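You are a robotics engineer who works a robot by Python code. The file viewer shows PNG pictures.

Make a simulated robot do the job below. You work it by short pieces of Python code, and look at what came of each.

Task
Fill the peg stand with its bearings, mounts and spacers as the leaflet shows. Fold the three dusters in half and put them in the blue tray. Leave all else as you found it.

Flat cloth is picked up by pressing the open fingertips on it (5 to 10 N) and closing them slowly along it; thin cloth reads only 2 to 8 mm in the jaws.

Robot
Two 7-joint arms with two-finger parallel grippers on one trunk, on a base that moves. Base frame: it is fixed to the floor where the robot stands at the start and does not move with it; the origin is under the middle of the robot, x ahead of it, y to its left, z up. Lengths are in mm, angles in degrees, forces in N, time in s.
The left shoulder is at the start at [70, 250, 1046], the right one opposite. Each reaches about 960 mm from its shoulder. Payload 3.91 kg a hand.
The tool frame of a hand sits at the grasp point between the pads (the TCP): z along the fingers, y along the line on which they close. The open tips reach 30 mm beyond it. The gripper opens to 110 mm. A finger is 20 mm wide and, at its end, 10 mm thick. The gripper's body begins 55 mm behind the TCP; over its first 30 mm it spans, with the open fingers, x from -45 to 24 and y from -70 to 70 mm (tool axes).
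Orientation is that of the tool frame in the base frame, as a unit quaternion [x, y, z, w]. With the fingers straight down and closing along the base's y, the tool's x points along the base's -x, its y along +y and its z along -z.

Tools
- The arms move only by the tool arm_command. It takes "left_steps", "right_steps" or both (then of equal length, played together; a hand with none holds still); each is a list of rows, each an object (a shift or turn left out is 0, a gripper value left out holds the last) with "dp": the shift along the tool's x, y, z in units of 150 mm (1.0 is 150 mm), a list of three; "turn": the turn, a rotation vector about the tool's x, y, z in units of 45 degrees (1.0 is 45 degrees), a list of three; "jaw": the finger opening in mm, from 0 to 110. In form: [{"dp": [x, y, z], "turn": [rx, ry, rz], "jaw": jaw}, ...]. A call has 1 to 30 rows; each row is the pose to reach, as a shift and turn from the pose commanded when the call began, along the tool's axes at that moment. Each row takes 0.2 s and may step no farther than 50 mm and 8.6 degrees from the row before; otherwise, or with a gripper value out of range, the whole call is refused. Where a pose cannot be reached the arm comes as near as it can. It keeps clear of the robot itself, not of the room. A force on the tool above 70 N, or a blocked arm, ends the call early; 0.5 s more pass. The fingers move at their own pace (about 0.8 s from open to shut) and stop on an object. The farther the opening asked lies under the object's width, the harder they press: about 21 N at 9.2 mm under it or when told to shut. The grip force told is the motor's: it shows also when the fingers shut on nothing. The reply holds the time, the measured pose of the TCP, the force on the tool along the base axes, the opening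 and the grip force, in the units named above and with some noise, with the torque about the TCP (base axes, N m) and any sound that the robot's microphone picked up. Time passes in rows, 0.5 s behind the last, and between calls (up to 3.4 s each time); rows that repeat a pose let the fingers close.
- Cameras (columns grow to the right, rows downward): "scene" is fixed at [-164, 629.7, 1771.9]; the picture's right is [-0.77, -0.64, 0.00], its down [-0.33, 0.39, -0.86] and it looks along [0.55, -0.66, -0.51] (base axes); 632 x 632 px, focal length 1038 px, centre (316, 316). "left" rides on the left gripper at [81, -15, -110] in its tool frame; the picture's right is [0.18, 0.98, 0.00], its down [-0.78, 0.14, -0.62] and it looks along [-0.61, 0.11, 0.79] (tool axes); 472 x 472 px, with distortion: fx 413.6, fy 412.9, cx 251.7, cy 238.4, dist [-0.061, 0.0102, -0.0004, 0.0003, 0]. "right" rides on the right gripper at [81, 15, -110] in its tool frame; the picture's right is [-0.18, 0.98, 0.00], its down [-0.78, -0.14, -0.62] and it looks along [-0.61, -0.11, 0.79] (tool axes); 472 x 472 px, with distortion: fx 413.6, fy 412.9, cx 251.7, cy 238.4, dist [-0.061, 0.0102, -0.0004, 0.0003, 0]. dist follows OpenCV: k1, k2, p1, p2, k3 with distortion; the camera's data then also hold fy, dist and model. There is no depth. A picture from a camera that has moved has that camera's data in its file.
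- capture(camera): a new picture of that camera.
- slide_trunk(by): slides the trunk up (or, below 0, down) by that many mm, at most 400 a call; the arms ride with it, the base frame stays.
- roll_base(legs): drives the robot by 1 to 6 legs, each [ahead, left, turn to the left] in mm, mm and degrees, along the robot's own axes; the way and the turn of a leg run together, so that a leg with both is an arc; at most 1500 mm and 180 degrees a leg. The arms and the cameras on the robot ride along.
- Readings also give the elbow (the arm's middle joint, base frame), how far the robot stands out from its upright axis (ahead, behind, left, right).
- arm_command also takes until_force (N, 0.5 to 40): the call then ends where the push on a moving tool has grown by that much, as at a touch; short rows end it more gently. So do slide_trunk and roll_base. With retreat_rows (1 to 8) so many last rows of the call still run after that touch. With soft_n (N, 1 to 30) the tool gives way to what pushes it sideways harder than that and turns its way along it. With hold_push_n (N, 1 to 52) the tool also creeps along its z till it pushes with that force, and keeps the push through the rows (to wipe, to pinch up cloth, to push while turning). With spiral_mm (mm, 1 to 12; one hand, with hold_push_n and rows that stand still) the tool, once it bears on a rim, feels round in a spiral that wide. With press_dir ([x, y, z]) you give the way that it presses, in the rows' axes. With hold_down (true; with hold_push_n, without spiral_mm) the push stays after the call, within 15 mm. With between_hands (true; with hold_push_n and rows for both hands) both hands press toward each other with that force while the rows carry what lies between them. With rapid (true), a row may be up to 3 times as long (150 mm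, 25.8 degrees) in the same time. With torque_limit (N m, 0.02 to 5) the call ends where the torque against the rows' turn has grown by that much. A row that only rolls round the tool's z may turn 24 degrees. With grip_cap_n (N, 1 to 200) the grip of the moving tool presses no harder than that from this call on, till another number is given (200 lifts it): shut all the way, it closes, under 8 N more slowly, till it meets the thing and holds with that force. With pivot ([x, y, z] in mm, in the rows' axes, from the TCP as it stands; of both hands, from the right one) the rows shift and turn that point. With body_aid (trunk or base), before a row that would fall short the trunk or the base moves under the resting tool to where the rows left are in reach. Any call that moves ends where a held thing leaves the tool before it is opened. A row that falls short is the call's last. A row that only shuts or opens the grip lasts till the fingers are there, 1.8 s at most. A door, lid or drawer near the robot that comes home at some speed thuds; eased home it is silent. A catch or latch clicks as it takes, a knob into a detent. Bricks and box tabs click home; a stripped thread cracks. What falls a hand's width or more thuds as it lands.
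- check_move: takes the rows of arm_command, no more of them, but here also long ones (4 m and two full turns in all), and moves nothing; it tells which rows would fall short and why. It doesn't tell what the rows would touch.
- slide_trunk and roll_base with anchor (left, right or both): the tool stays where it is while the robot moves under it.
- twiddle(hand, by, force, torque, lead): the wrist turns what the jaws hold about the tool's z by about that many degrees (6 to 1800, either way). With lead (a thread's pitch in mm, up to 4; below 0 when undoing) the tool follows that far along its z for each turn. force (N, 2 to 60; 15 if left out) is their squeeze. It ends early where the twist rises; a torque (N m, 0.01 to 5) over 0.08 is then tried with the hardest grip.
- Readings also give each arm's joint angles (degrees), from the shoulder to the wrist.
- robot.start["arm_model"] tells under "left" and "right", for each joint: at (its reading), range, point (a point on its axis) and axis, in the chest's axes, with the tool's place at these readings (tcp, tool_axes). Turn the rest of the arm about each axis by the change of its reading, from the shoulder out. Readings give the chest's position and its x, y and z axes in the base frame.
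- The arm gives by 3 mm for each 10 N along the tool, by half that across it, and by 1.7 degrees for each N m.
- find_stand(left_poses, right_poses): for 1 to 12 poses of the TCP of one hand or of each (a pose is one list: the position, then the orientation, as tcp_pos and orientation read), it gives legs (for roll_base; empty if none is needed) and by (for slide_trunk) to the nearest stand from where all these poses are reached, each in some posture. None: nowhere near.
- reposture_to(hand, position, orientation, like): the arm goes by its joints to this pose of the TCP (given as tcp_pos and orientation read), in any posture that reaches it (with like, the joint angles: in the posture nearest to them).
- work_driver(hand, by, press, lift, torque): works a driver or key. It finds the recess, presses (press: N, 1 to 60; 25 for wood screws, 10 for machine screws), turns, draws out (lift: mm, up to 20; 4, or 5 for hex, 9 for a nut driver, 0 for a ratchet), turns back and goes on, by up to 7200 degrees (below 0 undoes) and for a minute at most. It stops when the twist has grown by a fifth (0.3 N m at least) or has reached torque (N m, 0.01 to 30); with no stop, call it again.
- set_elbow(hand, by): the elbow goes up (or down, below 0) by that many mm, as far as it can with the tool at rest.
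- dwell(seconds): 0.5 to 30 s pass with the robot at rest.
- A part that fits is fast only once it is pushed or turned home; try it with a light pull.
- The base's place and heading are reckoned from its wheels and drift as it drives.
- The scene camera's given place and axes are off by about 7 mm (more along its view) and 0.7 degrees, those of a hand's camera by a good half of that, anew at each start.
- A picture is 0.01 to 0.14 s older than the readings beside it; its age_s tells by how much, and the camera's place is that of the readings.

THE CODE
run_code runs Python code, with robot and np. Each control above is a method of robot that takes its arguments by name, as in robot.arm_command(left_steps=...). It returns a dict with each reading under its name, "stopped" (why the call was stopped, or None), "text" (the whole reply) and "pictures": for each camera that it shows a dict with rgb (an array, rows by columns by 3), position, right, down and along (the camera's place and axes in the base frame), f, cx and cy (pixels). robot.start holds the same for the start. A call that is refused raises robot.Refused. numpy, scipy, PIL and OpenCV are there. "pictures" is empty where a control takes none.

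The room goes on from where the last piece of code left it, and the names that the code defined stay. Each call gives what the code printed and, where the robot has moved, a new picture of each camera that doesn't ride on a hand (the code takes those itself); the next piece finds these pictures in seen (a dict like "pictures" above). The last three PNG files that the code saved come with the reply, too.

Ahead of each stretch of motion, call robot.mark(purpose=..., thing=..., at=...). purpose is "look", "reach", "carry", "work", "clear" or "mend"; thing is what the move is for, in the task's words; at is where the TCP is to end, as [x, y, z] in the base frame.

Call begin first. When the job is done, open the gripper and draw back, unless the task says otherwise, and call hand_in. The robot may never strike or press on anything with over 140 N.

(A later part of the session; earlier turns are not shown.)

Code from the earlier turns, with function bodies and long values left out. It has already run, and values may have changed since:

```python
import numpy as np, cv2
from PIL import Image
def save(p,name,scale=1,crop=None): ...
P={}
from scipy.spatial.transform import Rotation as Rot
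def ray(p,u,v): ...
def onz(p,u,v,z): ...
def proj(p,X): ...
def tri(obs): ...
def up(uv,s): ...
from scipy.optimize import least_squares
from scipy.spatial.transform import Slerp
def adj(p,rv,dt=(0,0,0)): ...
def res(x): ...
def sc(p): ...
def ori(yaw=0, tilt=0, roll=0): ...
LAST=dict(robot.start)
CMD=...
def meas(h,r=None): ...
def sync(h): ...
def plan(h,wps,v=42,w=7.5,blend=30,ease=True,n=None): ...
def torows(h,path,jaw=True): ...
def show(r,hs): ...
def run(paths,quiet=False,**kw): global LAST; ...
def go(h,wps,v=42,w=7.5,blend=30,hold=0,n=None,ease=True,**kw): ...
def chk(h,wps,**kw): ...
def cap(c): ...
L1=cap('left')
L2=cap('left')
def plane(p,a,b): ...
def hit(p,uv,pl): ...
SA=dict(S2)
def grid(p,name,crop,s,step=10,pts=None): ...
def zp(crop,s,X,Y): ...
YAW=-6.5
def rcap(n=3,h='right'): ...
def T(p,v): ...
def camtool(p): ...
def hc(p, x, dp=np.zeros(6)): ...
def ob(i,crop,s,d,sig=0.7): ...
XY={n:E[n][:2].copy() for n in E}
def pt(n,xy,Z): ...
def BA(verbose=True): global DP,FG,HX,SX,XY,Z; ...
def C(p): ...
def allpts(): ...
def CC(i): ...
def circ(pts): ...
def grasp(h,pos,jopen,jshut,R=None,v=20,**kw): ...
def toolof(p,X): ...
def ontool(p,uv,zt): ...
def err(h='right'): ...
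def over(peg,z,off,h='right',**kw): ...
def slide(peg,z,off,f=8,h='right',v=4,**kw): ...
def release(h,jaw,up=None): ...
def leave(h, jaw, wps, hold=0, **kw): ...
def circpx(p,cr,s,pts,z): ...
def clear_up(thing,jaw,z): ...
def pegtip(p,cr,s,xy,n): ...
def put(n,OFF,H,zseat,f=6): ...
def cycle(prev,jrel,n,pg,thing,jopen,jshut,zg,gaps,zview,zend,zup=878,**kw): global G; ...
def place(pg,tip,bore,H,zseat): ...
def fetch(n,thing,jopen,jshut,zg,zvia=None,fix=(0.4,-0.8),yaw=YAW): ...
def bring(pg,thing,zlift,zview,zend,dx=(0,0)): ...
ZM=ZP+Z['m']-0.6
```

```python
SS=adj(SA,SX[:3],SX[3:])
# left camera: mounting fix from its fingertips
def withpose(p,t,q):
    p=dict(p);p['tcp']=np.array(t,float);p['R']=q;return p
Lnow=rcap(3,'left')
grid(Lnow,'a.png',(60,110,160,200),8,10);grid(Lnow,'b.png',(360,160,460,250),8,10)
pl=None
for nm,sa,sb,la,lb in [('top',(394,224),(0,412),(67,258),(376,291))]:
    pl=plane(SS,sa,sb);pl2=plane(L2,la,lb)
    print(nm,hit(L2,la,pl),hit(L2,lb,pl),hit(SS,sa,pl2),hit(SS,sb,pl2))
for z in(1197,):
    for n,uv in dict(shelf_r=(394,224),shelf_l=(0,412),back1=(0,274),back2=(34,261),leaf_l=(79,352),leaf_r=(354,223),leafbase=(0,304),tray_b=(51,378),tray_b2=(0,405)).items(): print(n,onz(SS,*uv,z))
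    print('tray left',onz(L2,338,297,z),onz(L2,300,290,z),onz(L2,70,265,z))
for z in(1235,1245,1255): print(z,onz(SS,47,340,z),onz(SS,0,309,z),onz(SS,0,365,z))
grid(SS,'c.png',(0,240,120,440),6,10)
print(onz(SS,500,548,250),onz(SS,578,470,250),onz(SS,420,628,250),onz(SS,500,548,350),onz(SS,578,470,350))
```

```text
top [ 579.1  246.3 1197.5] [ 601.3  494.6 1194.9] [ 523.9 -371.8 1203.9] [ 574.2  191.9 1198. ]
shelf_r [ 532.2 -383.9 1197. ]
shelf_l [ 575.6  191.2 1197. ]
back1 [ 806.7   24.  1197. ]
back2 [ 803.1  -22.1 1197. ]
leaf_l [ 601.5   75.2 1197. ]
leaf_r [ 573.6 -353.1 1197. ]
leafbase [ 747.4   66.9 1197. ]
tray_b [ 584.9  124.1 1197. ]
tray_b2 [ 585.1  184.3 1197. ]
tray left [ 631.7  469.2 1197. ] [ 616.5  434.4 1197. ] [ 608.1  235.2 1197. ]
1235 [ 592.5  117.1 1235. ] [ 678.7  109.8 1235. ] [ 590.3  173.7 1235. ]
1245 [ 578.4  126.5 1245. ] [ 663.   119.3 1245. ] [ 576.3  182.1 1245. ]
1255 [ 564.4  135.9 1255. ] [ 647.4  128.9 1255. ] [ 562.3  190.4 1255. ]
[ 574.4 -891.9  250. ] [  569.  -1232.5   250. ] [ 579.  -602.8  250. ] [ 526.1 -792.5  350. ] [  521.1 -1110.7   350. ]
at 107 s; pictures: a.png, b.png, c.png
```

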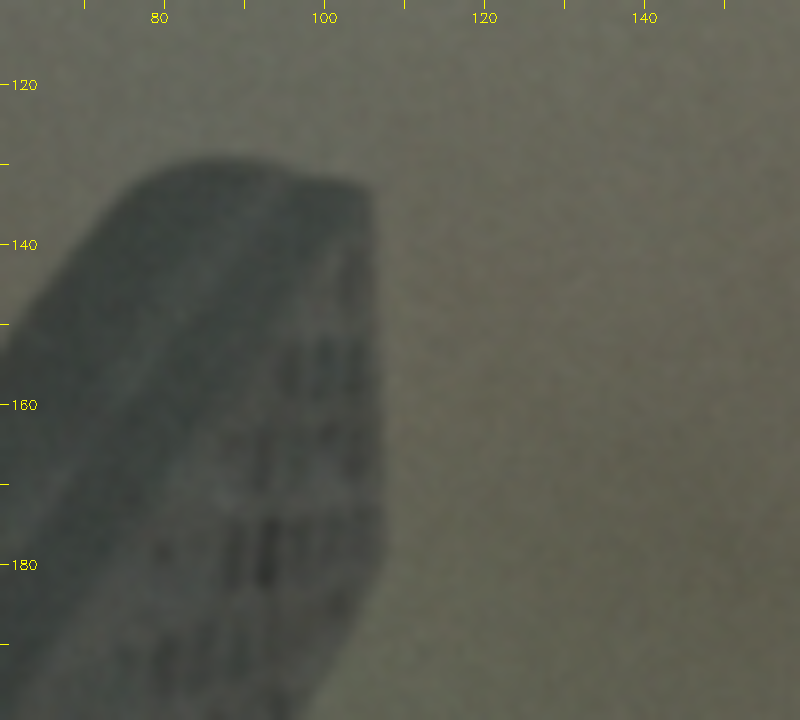

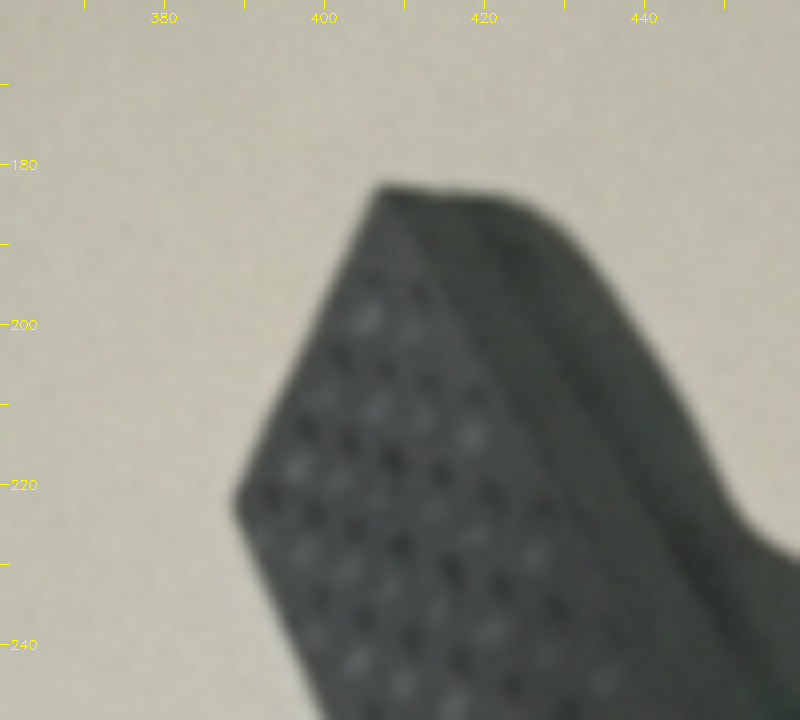

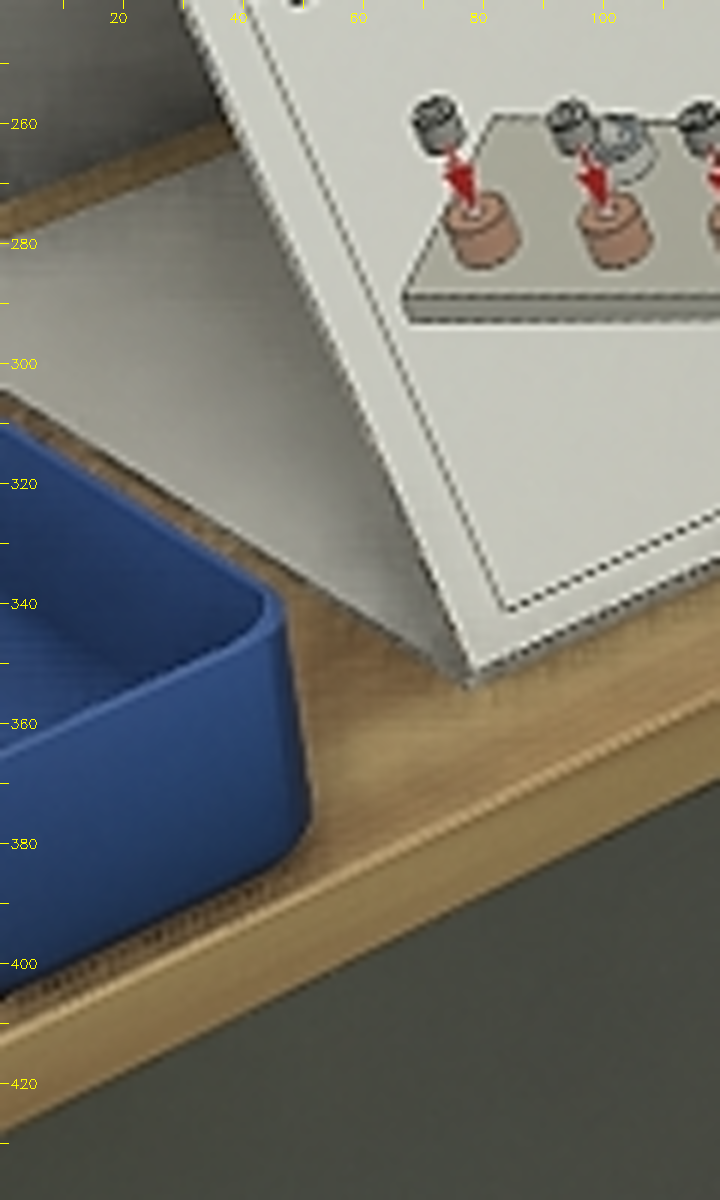

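```python
LF=[(1,-1,(105.7,132.5)),(-1,-1,(107.7,179)),(1,1,(406.5,182.5)),(-1,1,(388.7,222))]
ctL,caL=camtool(Lnow);print(ctL)
def addpose(p):
    p=dict(p);A=np.array([p[k] for k in('right','down','along')]);p['R']=Rot.align_vectors(A,caL)[0];p['tcp']=p['position']-p['R'].apply(ctL);return p
L0=addpose(P['left']);L1=addpose(L1);L2=addpose(L2)
c1=pt('c1',XY,Z)
def resL(x):
    r=[(proj(hc(Lnow,x),T(Lnow,[10*a,b*(55.05+FG[0]),30]))-uv)/1.0 for a,b,uv in LF]
    r.append((proj(hc(L0,x),c1)-np.array([67.5,159]))/4)
    for a,b in [((193,259),(139,28)),((349,288),(313,46)),((356,288),(321,46))]:
        X1=onz(hc(L1,x),*a,786.5);X2=onz(hc(L2,x),*b,786.5);r.append((X1-X2)[:2]/4)
    return np.concatenate(r+[x[:3]/0.008,x[3:]/5])
s=least_squares(resL,np.zeros(6),x_scale='jac');HL=s.x;print(np.degrees(HL[:3]),HL[3:],s.fun)
def CL(p): return hc(p,HL)
def ortho(cams,name,xr,yr,z=787,s=1.5,pts=None,lines=None):
    # top view: up = +x, left = +y
    xs=np.arange(xr[1],xr[0],-1/s);ys=np.arange(yr[1],yr[0],-1/s);X,Y=np.meshgrid(xs,ys,indexing='ij');out=[]
    for c in cams:
        W=np.c_[X.ravel(),Y.ravel(),np.full(X.size,z)];uv=proj(c,W).astype(np.float32)
        d=(W-c['position']);al=d@c['along'];uv[al/np.linalg.norm(d,axis=1)<0.7]=-50
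        im=cv2.remap(c['rgb'],uv[:,0].reshape(X.shape),uv[:,1].reshape(X.shape),cv2.INTER_CUBIC).copy()
        f=lambda x,y:(int(round((yr[1]-y)*s)),int(round((xr[1]-x)*s)))
        for x in range(int(np.ceil(xr[0]/50))*50,int(xr[1]),50):
            cv2.putText(im,str(x),(2,f(x,0)[1]+4),0,.4,(255,80,255),1)
            for y in range(int(np.ceil(yr[0]/50))*50,int(yr[1]),50): cv2.drawMarker(im,f(x,y),(255,80,255),cv2.MARKER_CROSS,5,1)
        for y in range(int(np.ceil(yr[0]/50))*50,int(yr[1]),50): cv2.putText(im,str(y),(f(0,y)[0]-12,12),0,.4,(255,80,255),1)
        if pts is not None:
            for q in pts: cv2.circle(im,f(q[0],q[1]),3,(255,0,0),1)
        if lines is not None:
            for l in lines: cv2.polylines(im,[np.array([f(q[0],q[1]) for q in l])],True,(255,0,0),1)
        out.append(im)
    if name: Image.fromarray(np.concatenate(out,0 if out[0].shape[1]>1.3*out[0].shape[0] else 1)).save(name)
    return out
o=ortho([CL(L1),SS],'a.png',(370,850),(-150,780),s=1.5)
o=ortho([CL(L2)],'b.png',(650,850),(-150,850),s=1.5)
```

```text
[  81.1  -14.7 -111.2]
[ 0.2 -0.2  0.2] [-3.2 -1.   4.2] [ 0.5 -0.8  0.1  1.   0.5 -1.  -1.1  1.  -0.7 -0.2 -0.3  0.2  0.  -0.3 -0.2 -0.4  0.5 -0.5  0.4 -0.6 -0.2  0.8]
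at 107 s; pictures: a.png, b.png
```

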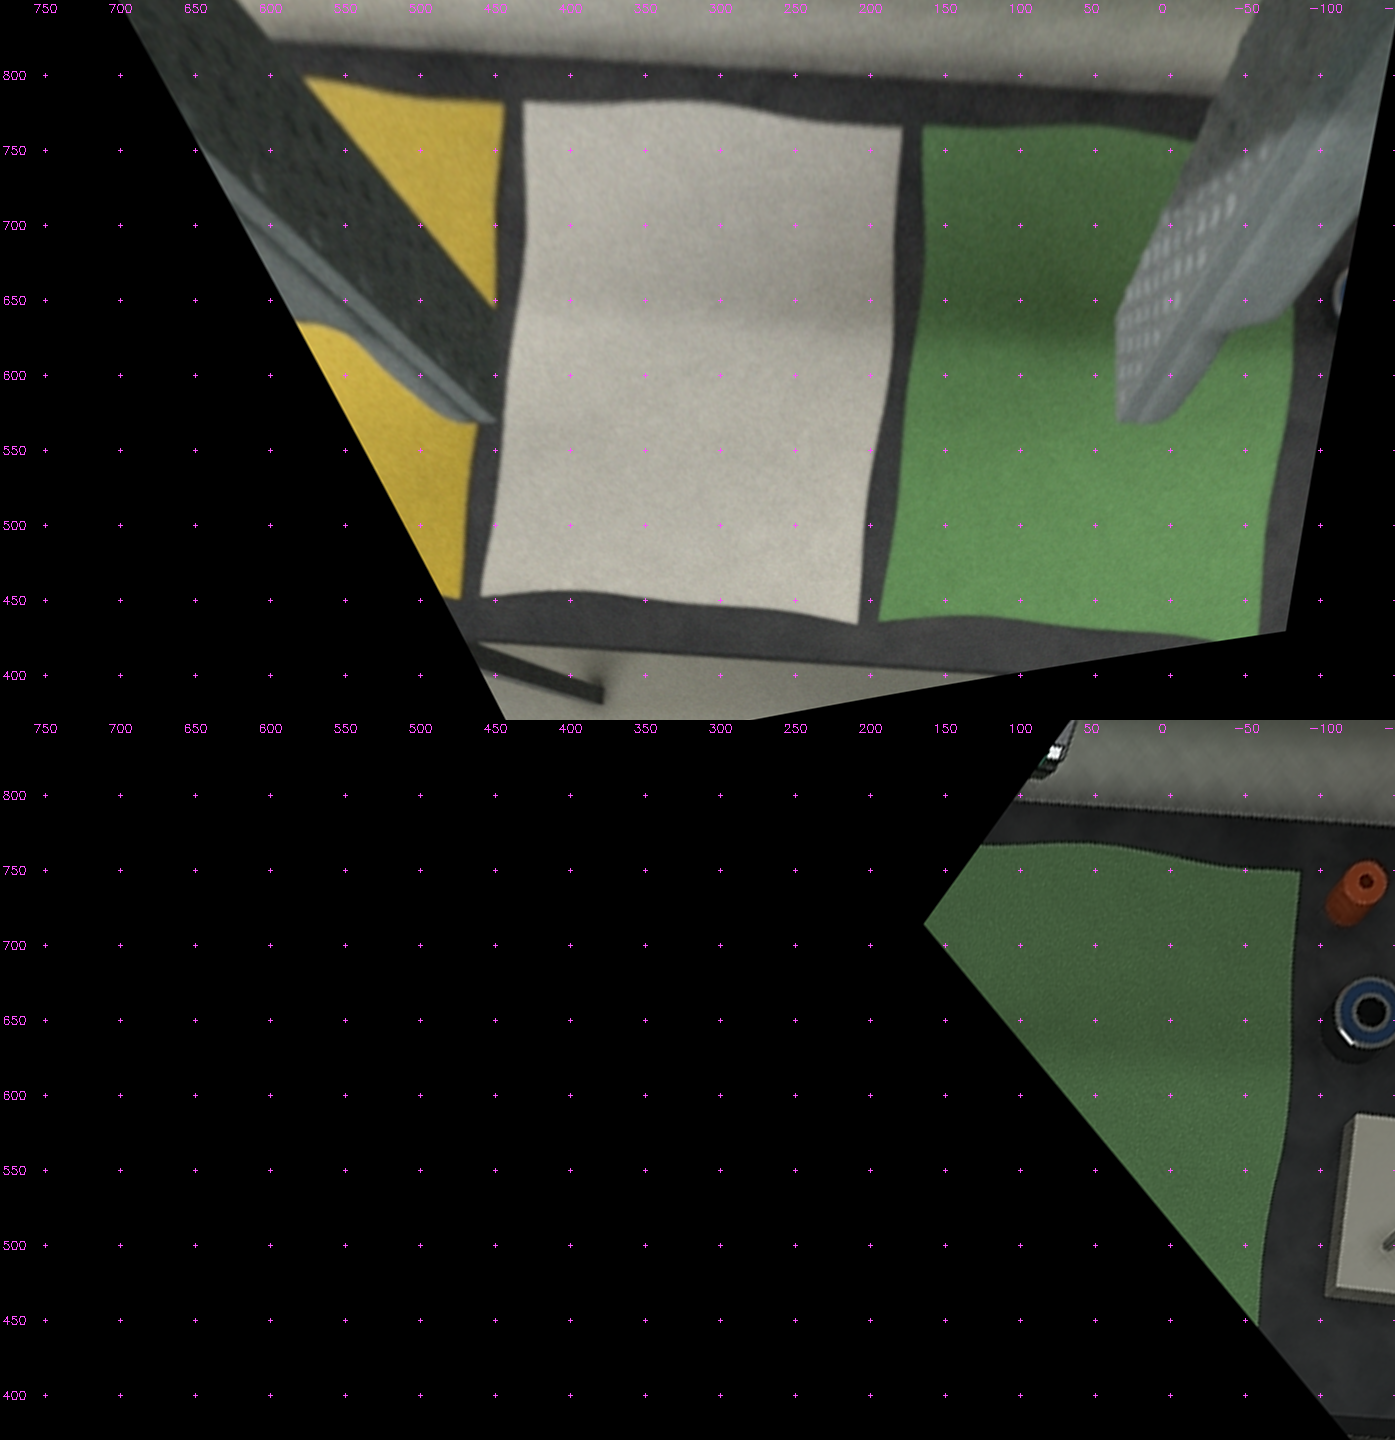

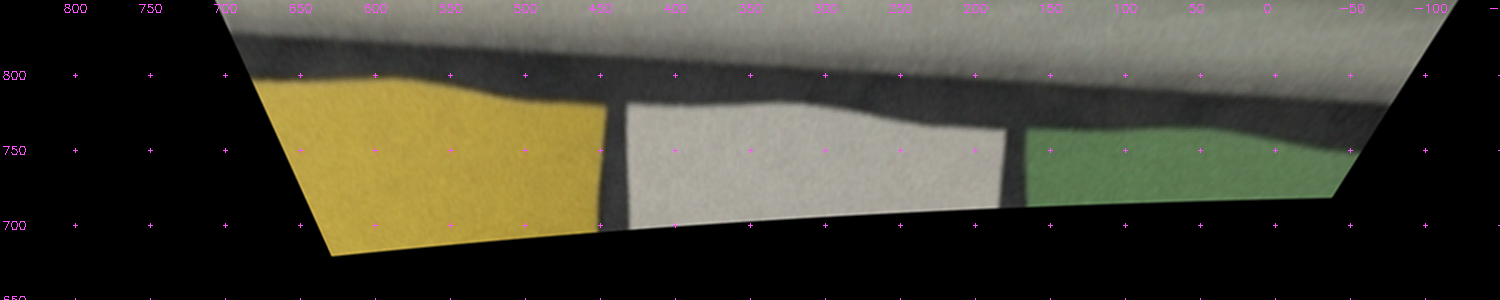

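```python
FY=-4.2
def o2(tilt=0,yaw=FY): return ori(yaw,tilt,90)
print(o2().as_matrix().round(2))
def pose(p,R): return [float(a) for a in p]+[float(a) for a in R.as_quat()]
r=robot.find_stand(left_poses=[pose(p,o2()) for p in[(617,413,815),(601,147,815),(633,678,815)]],right_poses=[pose(p,o2()) for p in[(602,213,815),(586,-53,815),(618,478,815)]]);print(r['text'])
robot.mark(purpose='reach',thing='white duster',at=[602,213,815])
r=robot.roll_base(legs=[[20,290,0]]);LAST=r;print(r['text'])
for h in('left','right'): sync(h)
```

```text
[[ 0.1  1.   0. ]
 [ 1.  -0.1  0. ]
 [ 0.   0.  -1. ]]
legs: [[225.0, 225.0, 0.0]]
by: -100.0
clock: 108.9
left_tcp_pos: [417.4, 692.6, 1219.7]
left_orientation: [0.083, 0.951, -0.028, 0.298]
left_wrist_force: [1.0, 0.1, 0.3]
left_wrist_torque: [-0.02, 0.16, -0.03]
left_finger_gap: 110.1
left_grasp_force: 0.1
left_joint angles: [135.2, 78.5, -77.2, 117.8, 107.9, -105.5, 35.0]
left_elbow: [154.9, 927.0, 1118.9]
right_tcp_pos: [510.9, 151.3, 899.7]
right_orientation: [0.055, 0.998, 0.0, -0.001]
right_wrist_force: [-0.2, 0.1, -0.4]
right_wrist_torque: [0.0, -0.02, 0.0]
right_finger_gap: 28.8
right_grasp_force: 0.0
right_joint angles: [106.3, 39.8, -101.8, 117.2, -79.4, 83.2, -98.2]
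right_elbow: [397.2, -201.7, 1131.0]
trunk travel left (down, up): [-480.0, 460.0]
robot x, y, heading: [16.7, 289.2, 0.3]
stands out: [540.0, 290.0, 720.0, 560.0]
chest position: [21.8, 290.7, 1045.0]
chest axes: [[1.0, 0.0008, -0.003], [-0.0008, 1.0, -0.0016], [0.003, 0.0016, 1.0]]
at 109 s; pictures: scene
```

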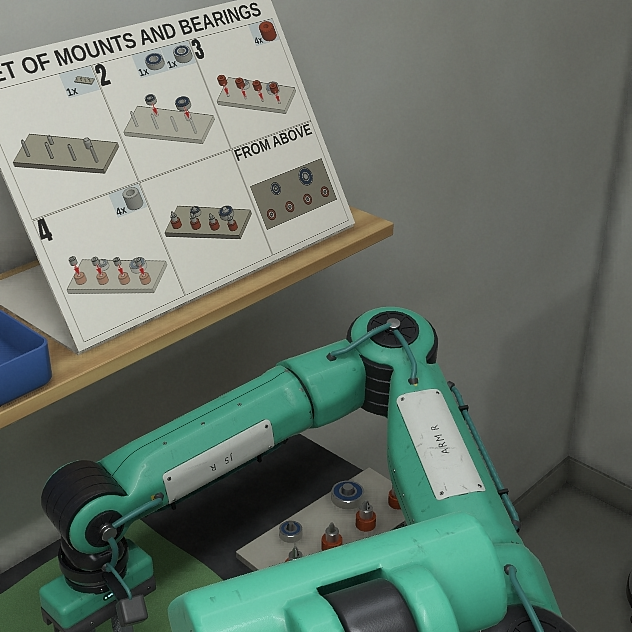

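```python
CMD['left'][1]=ori(-10,35);CMD['right'][1]=ori(YAW)
def plan2(wl,wr,hold=0,**kw):
    n=max(len(plan('left',wl,**kw)),len(plan('right',wr,**kw)))
    a=plan('left',wl,n=n,**kw);b=plan('right',wr,n=n,**kw)
    return {'left':a+[a[-1]]*hold,'right':b+[b[-1]]*hold}
def chk2(paths):
    idx=np.unique(np.round(np.linspace(0,len(paths['left'])-1,min(30,len(paths['left'])))).astype(int))
    r=robot.check_move(**{h+'_steps':torows(h,[p[i] for i in idx]) for h,p in paths.items()});print(len(paths['left']),'rows:',r['text']);return r
PIN={'white':(np.array([617,413.]),np.array([602.5,213.])),'green':(np.array([601,147.]),np.array([586.5,-53.])),'yellow':(np.array([633,678.]),np.array([618.5,478.]))}
pl,pr=PIN['white']
Rmid=Slerp([0,1],Rot.concatenate([CMD['left'][1],o2()]))(0.78)
pa=plan2([((485,480,915),Rmid,60),((*pl,860),o2(),44)],[((*pr,860),o2(),44)],blend=50)
chk2(pa)
for nm in('green','yellow'):
    a,b=PIN[nm];chk2(plan2([((485,480,915),Rmid,60),((*pl,860),o2(),44),((*a,860),),((*a,815),)],[((*pr,860),o2(),44),((*b,860),),((*b,815),)],blend=5))
Lb=rcap(2,'left');Rb=rcap(2)
o=ortho([CL(Lb)],'a.png',(650,850),(300,900),s=1.5)
o=ortho([C(Rb)],'b.png',(400,720),(0,350),s=2)
```

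```text
15 rows: every row is in reach
22 rows: every row is in reach
22 rows: every row is in reach
at 109 s; pictures: scene, a.png, b.png
```

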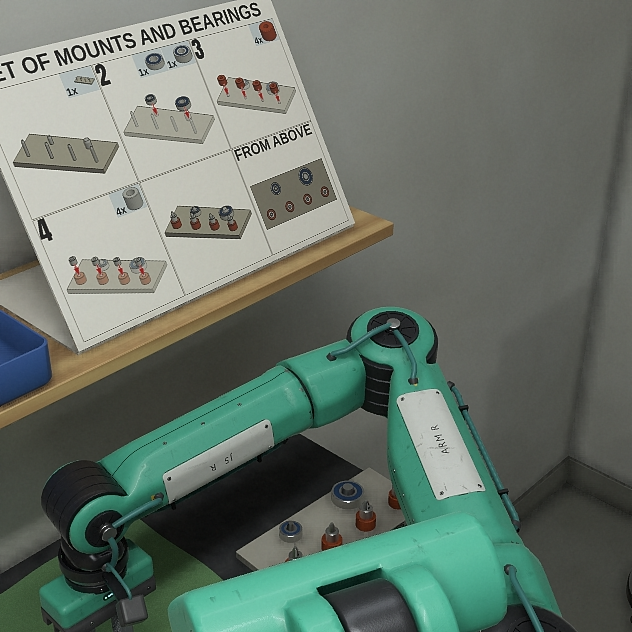

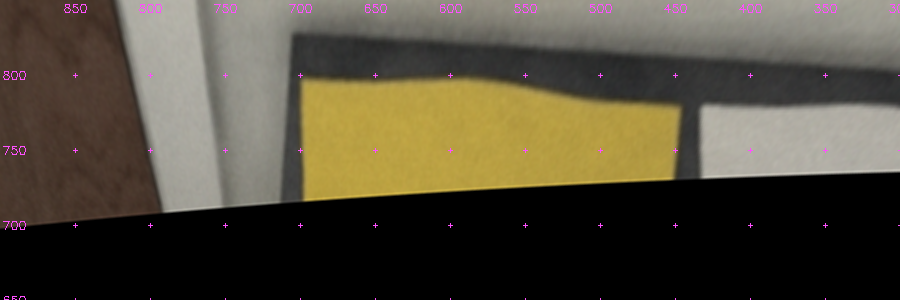

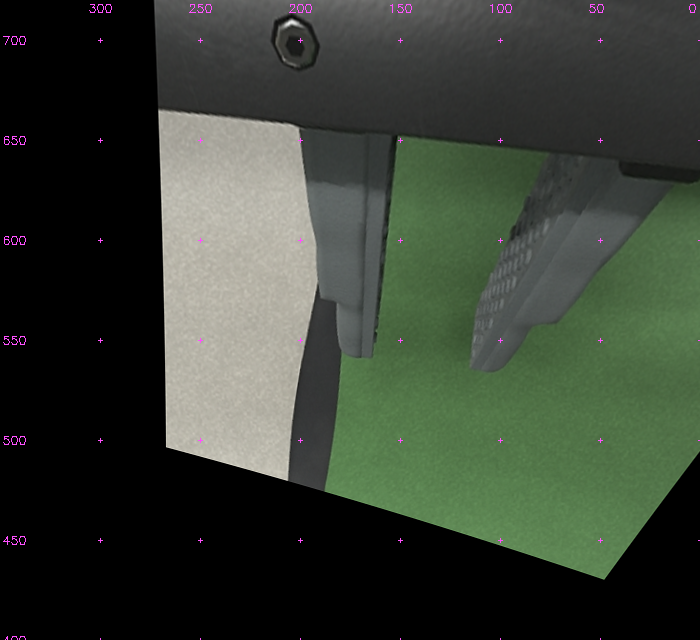

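```python
robot.mark(purpose='reach',thing='white duster',at=[602,213,817])
r=run(pa)
print(r['left_elbow'],r['right_elbow'],r['left_joint angles'],r['right_joint angles'])
La=rcap(2,'left');Ra=rcap(2)
def both(name,a=None,b=None,s=2):
    a=a or rcap(2,'left');b=b or rcap(2)
    Image.fromarray(cv2.resize(np.concatenate([a['rgb'][:330],b['rgb'][:330]],1),None,fx=s*.8,fy=s*.8,interpolation=cv2.INTER_CUBIC)).save(name);return a,b
both('a.png',La,Ra)
o=ortho([CL(La),C(Ra)],'b.png',(450,750),(80,500),s=1.6,pts=[pl,pr])
```

```text
left t=112.6 tcp [614.3 410.3 859.9] err [-2.7 -2.7 -0.1] 0.3deg F [0.2, 0.3, 0.4] gap 43.2 grip 0.2
right t=112.6 tcp [602.1 212.1 859.9] err [-0.4 -0.9 -0.1] 0.4deg F [0.2, 0.2, -0.3] gap 43.8 grip 0.1
  | left joints allow a turn about the tool's z of: [140.0, -200.0] / right joints allow a turn about the tool's z of: [210.0, -150.0]
[434.8, 734.8, 1091.2] [446.9, -117.8, 1128.9] [98.1, 32.1, -99.8, 97.7, 96.1, -83.6, -29.7] [104.0, 25.9, -107.4, 97.6, -78.6, 77.3, -17.6]
at 113 s; pictures: scene, a.png, b.png
```

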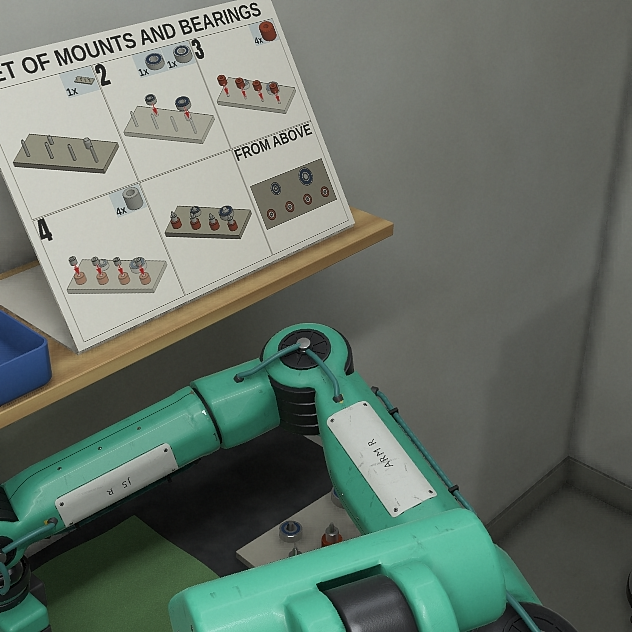

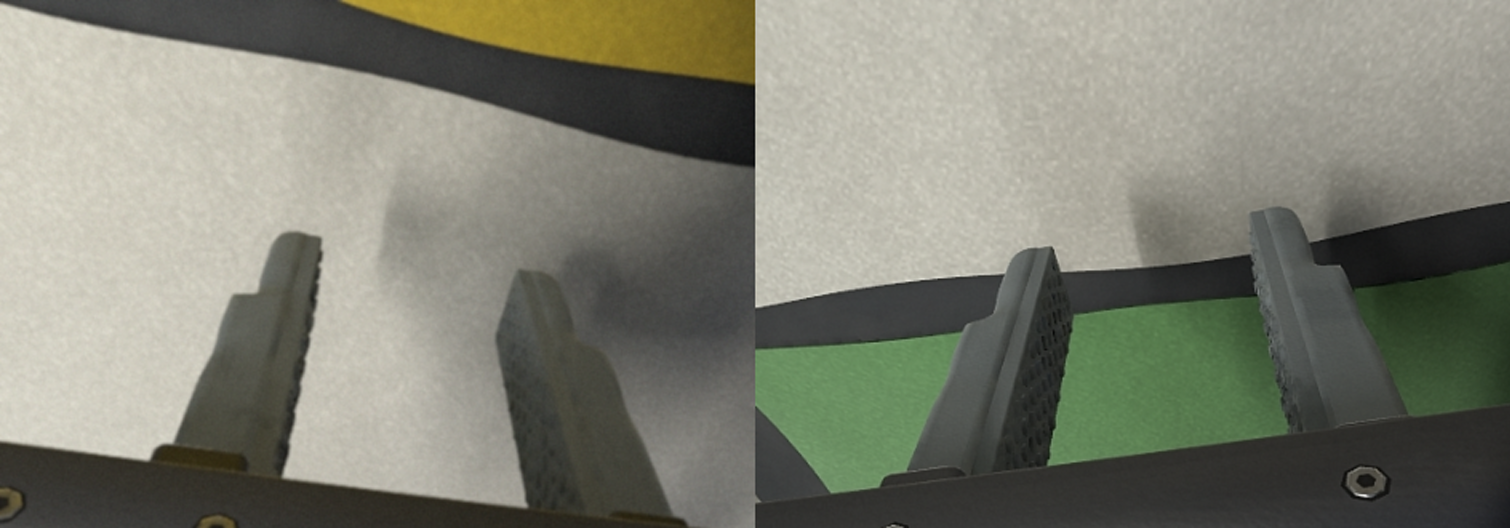

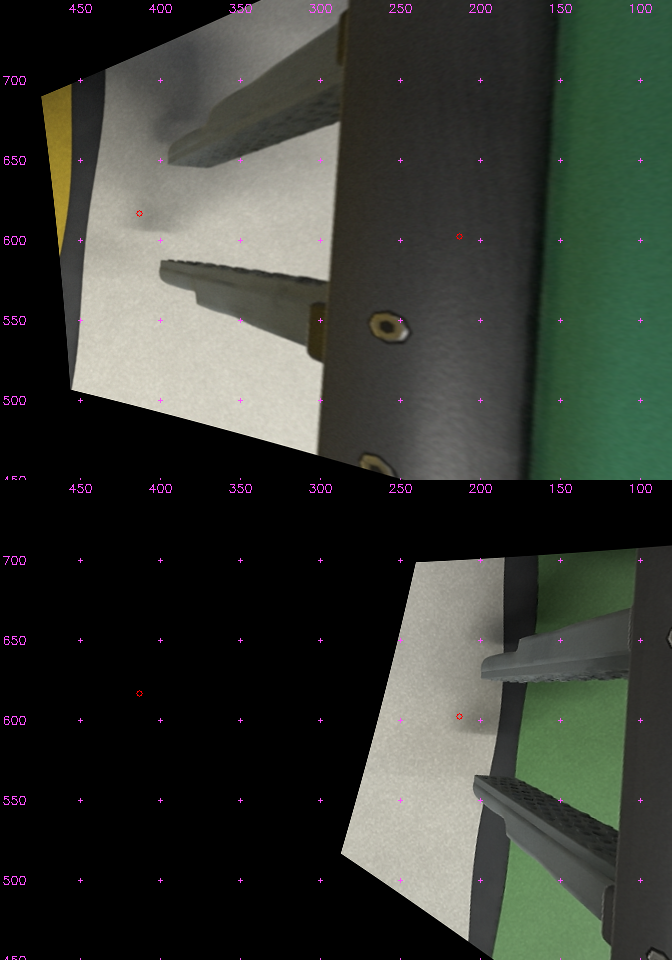

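```python
def pinch(pl,pr,z=822,jaw=44,f=7):
    for h in('left','right'): sync(h)
    r=run(plan2([((*pl,z),o2(),jaw)],[((*pr,z),o2(),jaw)],v=20))
    js=[jaw]*4+list(range(jaw-4,11,-4))+[0,0]
    r=run({h:[(CMD[h][0],CMD[h][1],j) for j in js] for h in('left','right')},hold_push_n=f)
    return r
robot.mark(purpose='work',thing='white duster',at=[602,213,815])
PIN['white']=(np.array([617,417.]),np.array([602.5,214.]))
r=pinch(*PIN['white'])
La,Ra=both('a.png')
```

```text
left t=114.3 tcp [618.1 416.9 823. ] err [ 1.1 -0.1  1. ] 0.3deg F [0.4, 0.1, 0.3] gap 43.2 grip 0.1
right t=114.3 tcp [602.6 214.  822.4] err [0.1 0.  0.4] 0.4deg F [0.1, 0.2, -0.4] gap 43.8 grip 0.2
  | left joints allow a turn about the tool's z of: [140.0, -200.0] / right joints allow a turn about the tool's z of: [190.0, -150.0]
left t=123.7 tcp [618.1 416.6 814.4] err [ 1.1 -0.4 -7.6] 0.6deg F [0.4, -2.1, 6.5] gap 3.7 grip 2.3
right t=123.7 tcp [601.8 214.3 816.2] err [-0.7  0.3 -5.8] 0.3deg F [-1.1, 1.5, 7.8] gap 4.2 grip 2.9
  | left joints allow a turn about the tool's z of: [140.0, -200.0] / right joints allow a turn about the tool's z of: [190.0, -150.0]
at 124 s; pictures: scene, a.png
```

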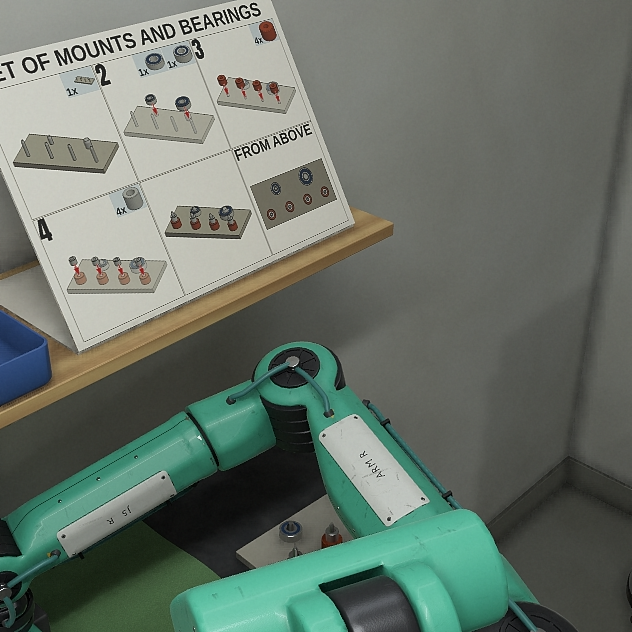

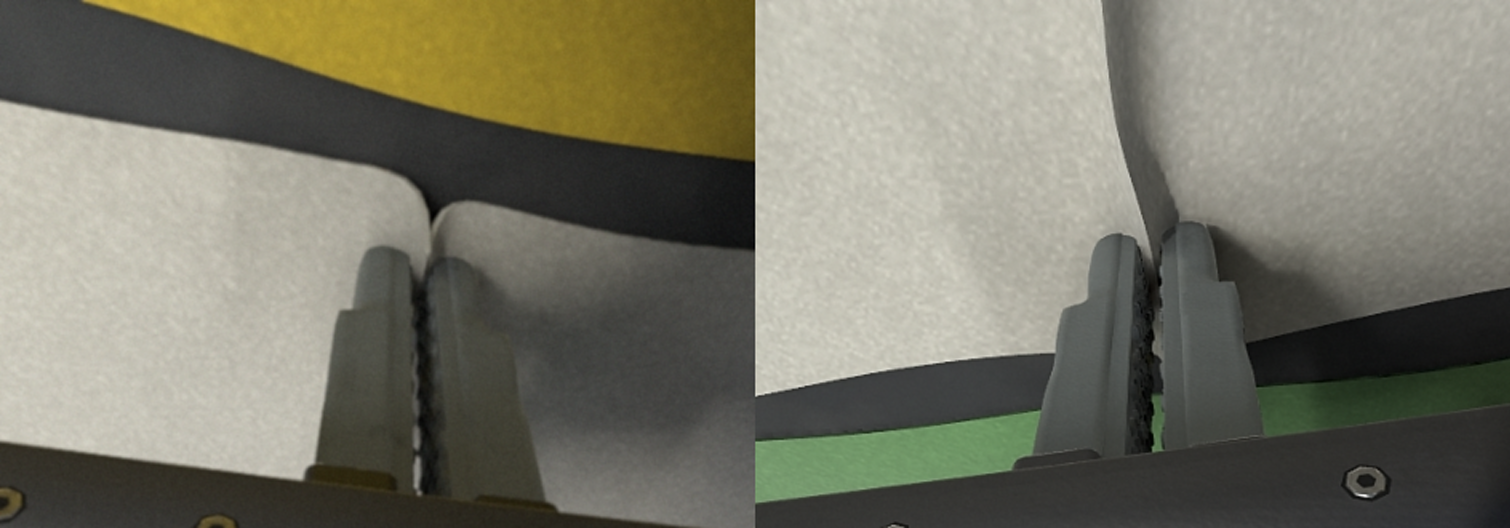

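```python
U=np.array([np.cos(np.radians(FY)),np.sin(np.radians(FY))]);V=np.array([-U[1],U[0]])
def liftfold(dy=0):
    a=CMD['left'][0][:2].copy();b=CMD['right'][0][:2].copy()
    def w(p,s): return [((*(p-4*U),835),o2(),0),((*(p-100*U+s*V),912),),((*(p-128*U+s*V),975),),((*(p-128*U+s*V+dy*V),1040),)]
    return plan2(w(a,1),w(b,-1),v=28,blend=25)
robot.mark(purpose='work',thing='white duster',at=[475,223,1040])
pa=liftfold();chk2(pa)
r=run(pa);print(r['left_elbow'],r['right_elbow'])
La,Ra=both('a.png')
```

```text
11 rows: every row is in reach
left t=126.5 tcp [ 492.1  426.6 1037.9] err [ 1.6 -0.4 -2.1] 0.5deg F [0.2, 0.0, -0.1] gap 2.6 grip 21.2
right t=126.5 tcp [ 474.   222.6 1035.9] err [-0.1 -0.1 -4.1] 0.6deg F [0.2, 0.2, -0.6] gap 2.6 grip 21.2
  | left joints allow a turn about the tool's z of: [160.0, -220.0] / right joints allow a turn about the tool's z of: [210.0, -170.0]
[384.9, 775.9, 1173.0] [398.0, -141.1, 1224.9]
at 127 s; pictures: scene, a.png
```

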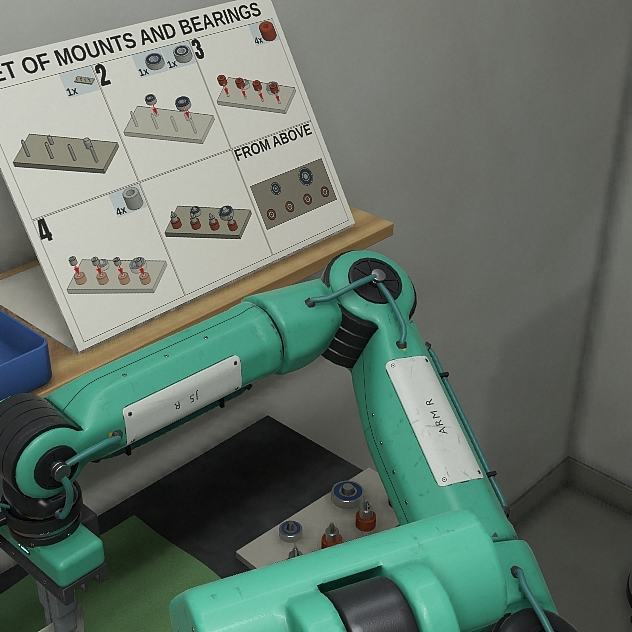

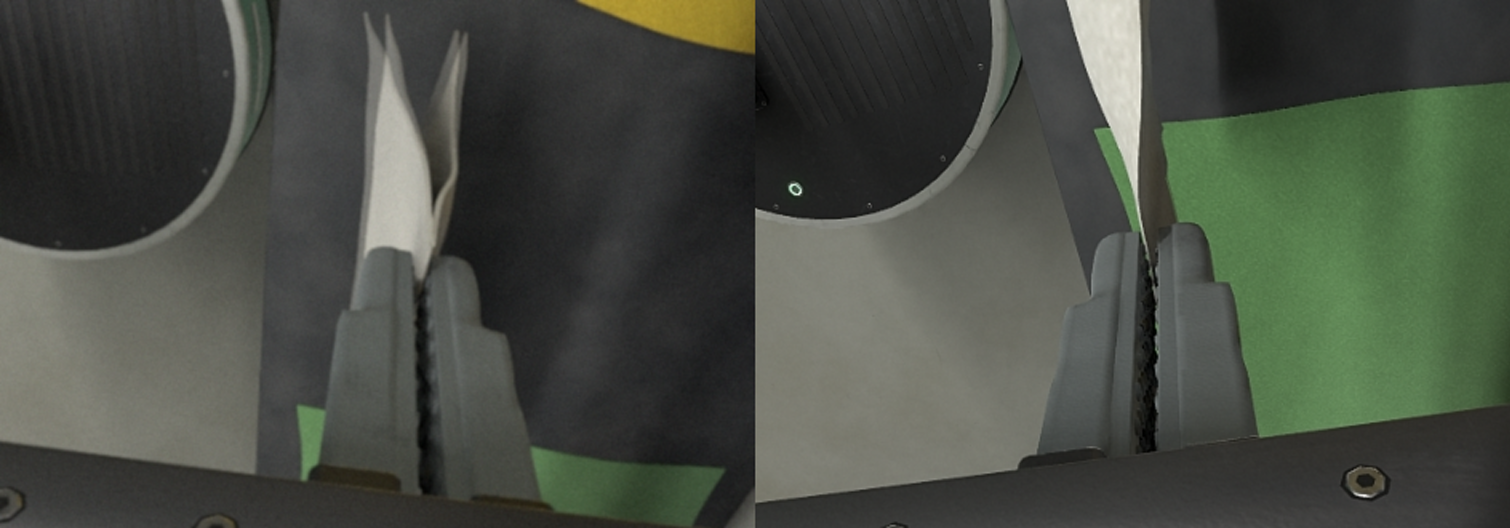

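```python
def trunk(by,**kw):
    global LAST
    r=robot.slide_trunk(by=by,**kw);LAST=r
    for h in('left','right'):
        CMD[h][0]=CMD[h][0]+[0,0,by]
    show(r,['left','right']);print('  trunk',r['trunk travel left (down, up)'],'elbows',r['left_elbow'],r['right_elbow'])
    for h in('left','right'): CMD[h][0]=meas(h)[0]
    return r
La=rcap(1,'left');La0=La
robot.mark(purpose='carry',thing='white duster',at=[625,195,1238])
r=trunk(400)
La=rcap(1,'left');Ra=rcap(1);TA=[(La,Ra)]
both('a.png',La,Ra)
o=ortho([CL(La),C(Ra)],'b.png',(450,900),(0,550),z=1240,s=1.5)
```

```text
left t=133.6 tcp [ 492.6  427.3 1436.6] err [ 2.1  0.3 -3.4] 0.5deg F [0.1, -0.1, 0.0] gap 2.6 grip 21.1
right t=133.6 tcp [ 474.2  223.  1435.4] err [ 0.1  0.3 -4.6] 0.6deg F [0.2, 0.4, -0.6] gap 2.6 grip 21.2
  trunk [-880.0, 60.0] elbows [383.0, 777.0, 1574.9] [398.2, -140.8, 1624.9]
at 134 s; pictures: scene, a.png, b.png
```

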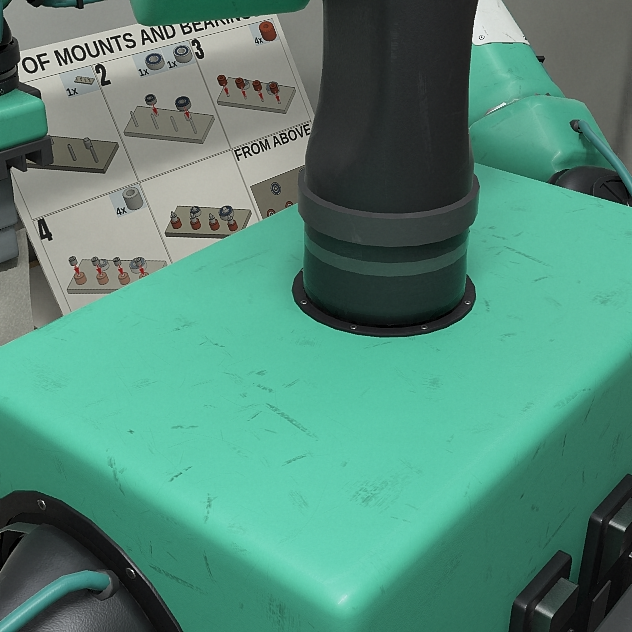

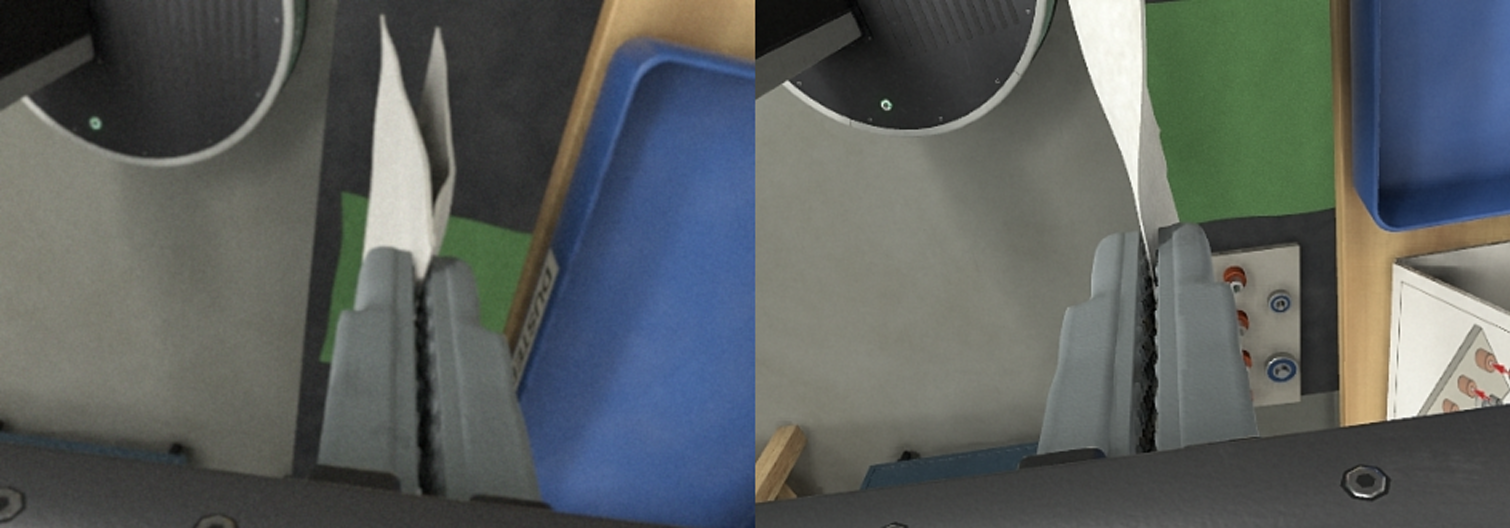

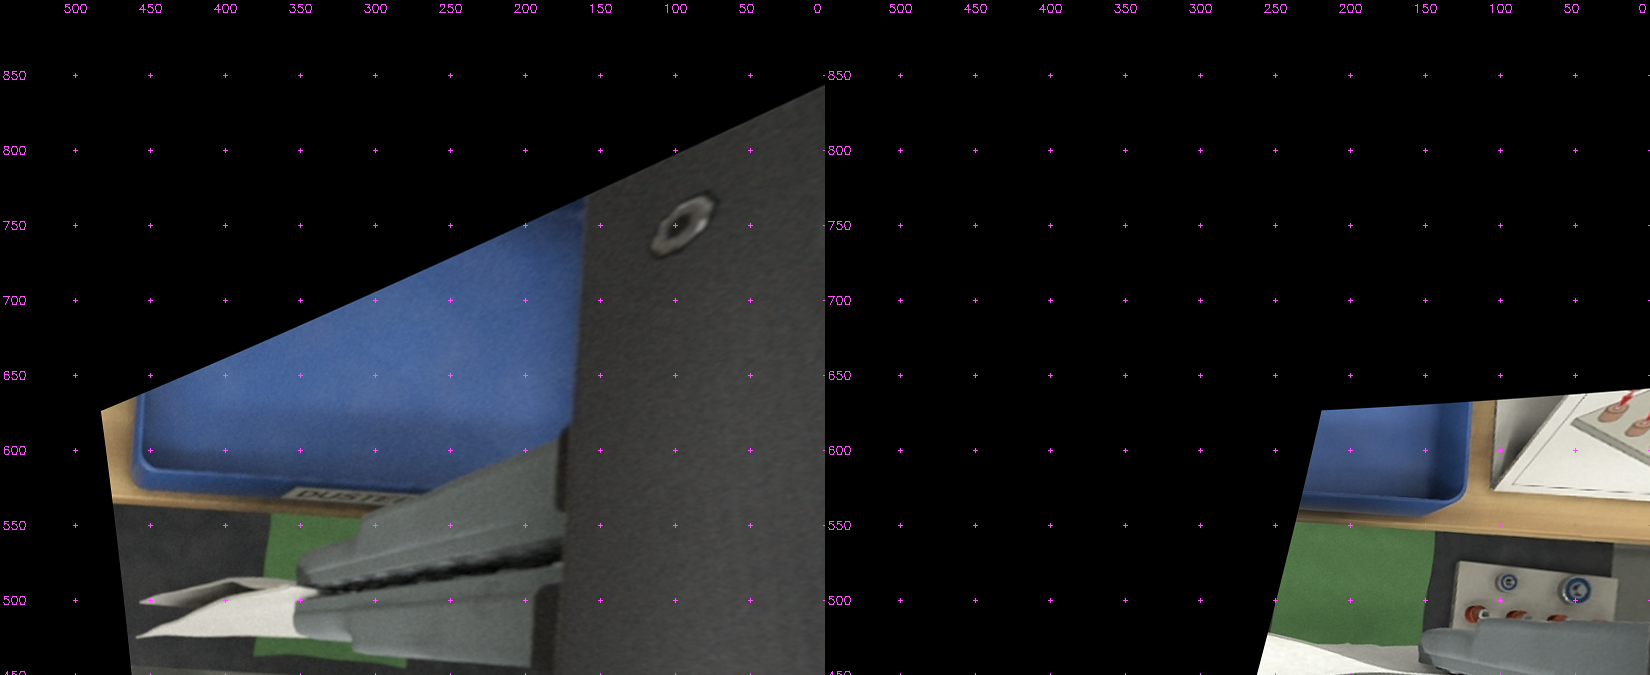

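```python
grid(Ra,'a.png',(340,0,472,280),4,10);grid(La,'b.png',(220,0,472,260),4,10)
print(tri([(C(Ra),400,165),(SS,79,352)]))
print(tri([(C(Ra),392,143),(SS,46,341)]))
plS=plane(SS,(394,224),(0,412))
print('shelf edge',hit(C(Ra),(363,10),plS),hit(C(Ra),(366,260),plS),hit(CL(La),(377,2),plS),hit(CL(La),(318,205),plS))
plR=plane(SS,(0,365),(40,346))
print('rim',hit(C(Ra),(387,10),plR),hit(C(Ra),(388,130),plR),hit(CL(La),(396,50),plR),hit(CL(La),(327,245),plR))
# hanging ends
for p in (La0,La):
  for uv in [(239,9),(274,17)]: print([toolof(La,onz(CL(La),*uv,La['tcp'][2]-d)) for d in (170,180)])
  break
```

```text
(array([ 582.5,   87.2, 1211.8]), [1.6, 1.6])
(array([ 565.7,  134.9, 1253.9]), [1.4, 1.4])
shelf edge [ 561.2  222.7 1209.5] [ 542.8  -27.5 1209.2] [ 571.5  471.2 1215.9] [ 564.9  294.7 1210.8]
rim [ 567.5  228.6 1252.2] [ 563.1  144.8 1253.4] [ 584.4  447.1 1245.6] [ 572.1  277.8 1250.2]
[array([ 34. , -17.8, 170.3]), array([ 32.4, -17.8, 180.3])]
[array([ 33.4,   3.8, 170.2]), array([ 31.8,   4.5, 180.2])]
at 134 s; pictures: a.png, b.png
```

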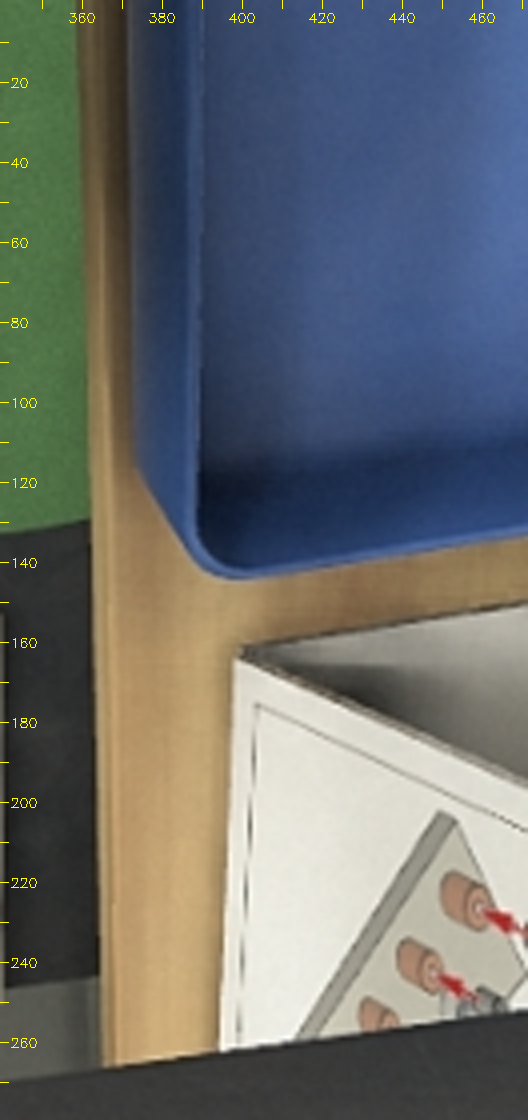

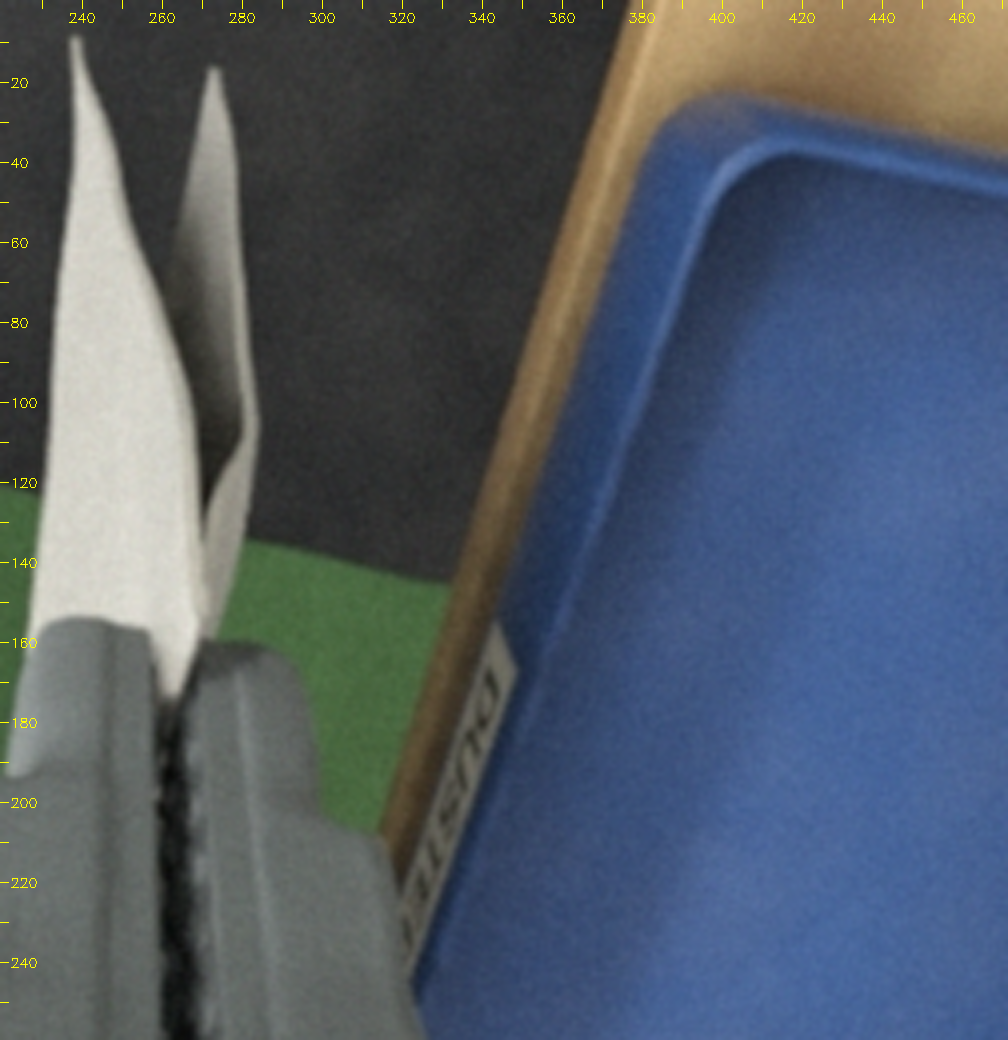

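```python
def pair(c,z,tilt,half=None,jaw=None):
    c=np.array(c,float);half=half or HALF
    return ((*(c+half*V),z),o2(tilt),jaw),((*(c-half*V),z),o2(tilt),jaw)
def plan_pair(lst,**kw):
    ps=[pair(*a) for a in lst];return plan2([p[0] for p in ps],[p[1] for p in ps],**kw)
HALF=np.linalg.norm(CMD['left'][0][:2]-CMD['right'][0][:2])/2;print(HALF)
for h in('left','right'): sync(h);CMD[h][2]=0
pa=plan_pair([((530,308),1460,3),((675,288),1460,15)],v=28);chk2(pa)
r=run(pa);print(r['left_elbow'],r['right_elbow'])
La=rcap(1,'left');Ra=rcap(1);TA.append((La,Ra))
both('a.png',La,Ra)
o=ortho([CL(La),C(Ra)],'b.png',(520,880),(0,550),z=1253,s=1.5)
```

```text
102.56345596751311
9 rows: every row is in reach
left t=136.4 tcp [ 681.5  389.1 1460.8] err [-1.  -1.2  0.8] 0.2deg F [0.1, -0.2, 0.5] gap 2.6 grip 21.1
right t=136.4 tcp [ 667.   185.2 1459.6] err [-0.5 -0.5 -0.4] 0.2deg F [0.3, 0.3, -0.3] gap 2.6 grip 21.7
  | left joints allow a turn about the tool's z of: [130.0, -210.0] / right joints allow a turn about the tool's z of: [200.0, -140.0]
[430.1, 699.2, 1579.0] [415.0, -124.1, 1611.0]
at 137 s; pictures: scene, a.png, b.png
```

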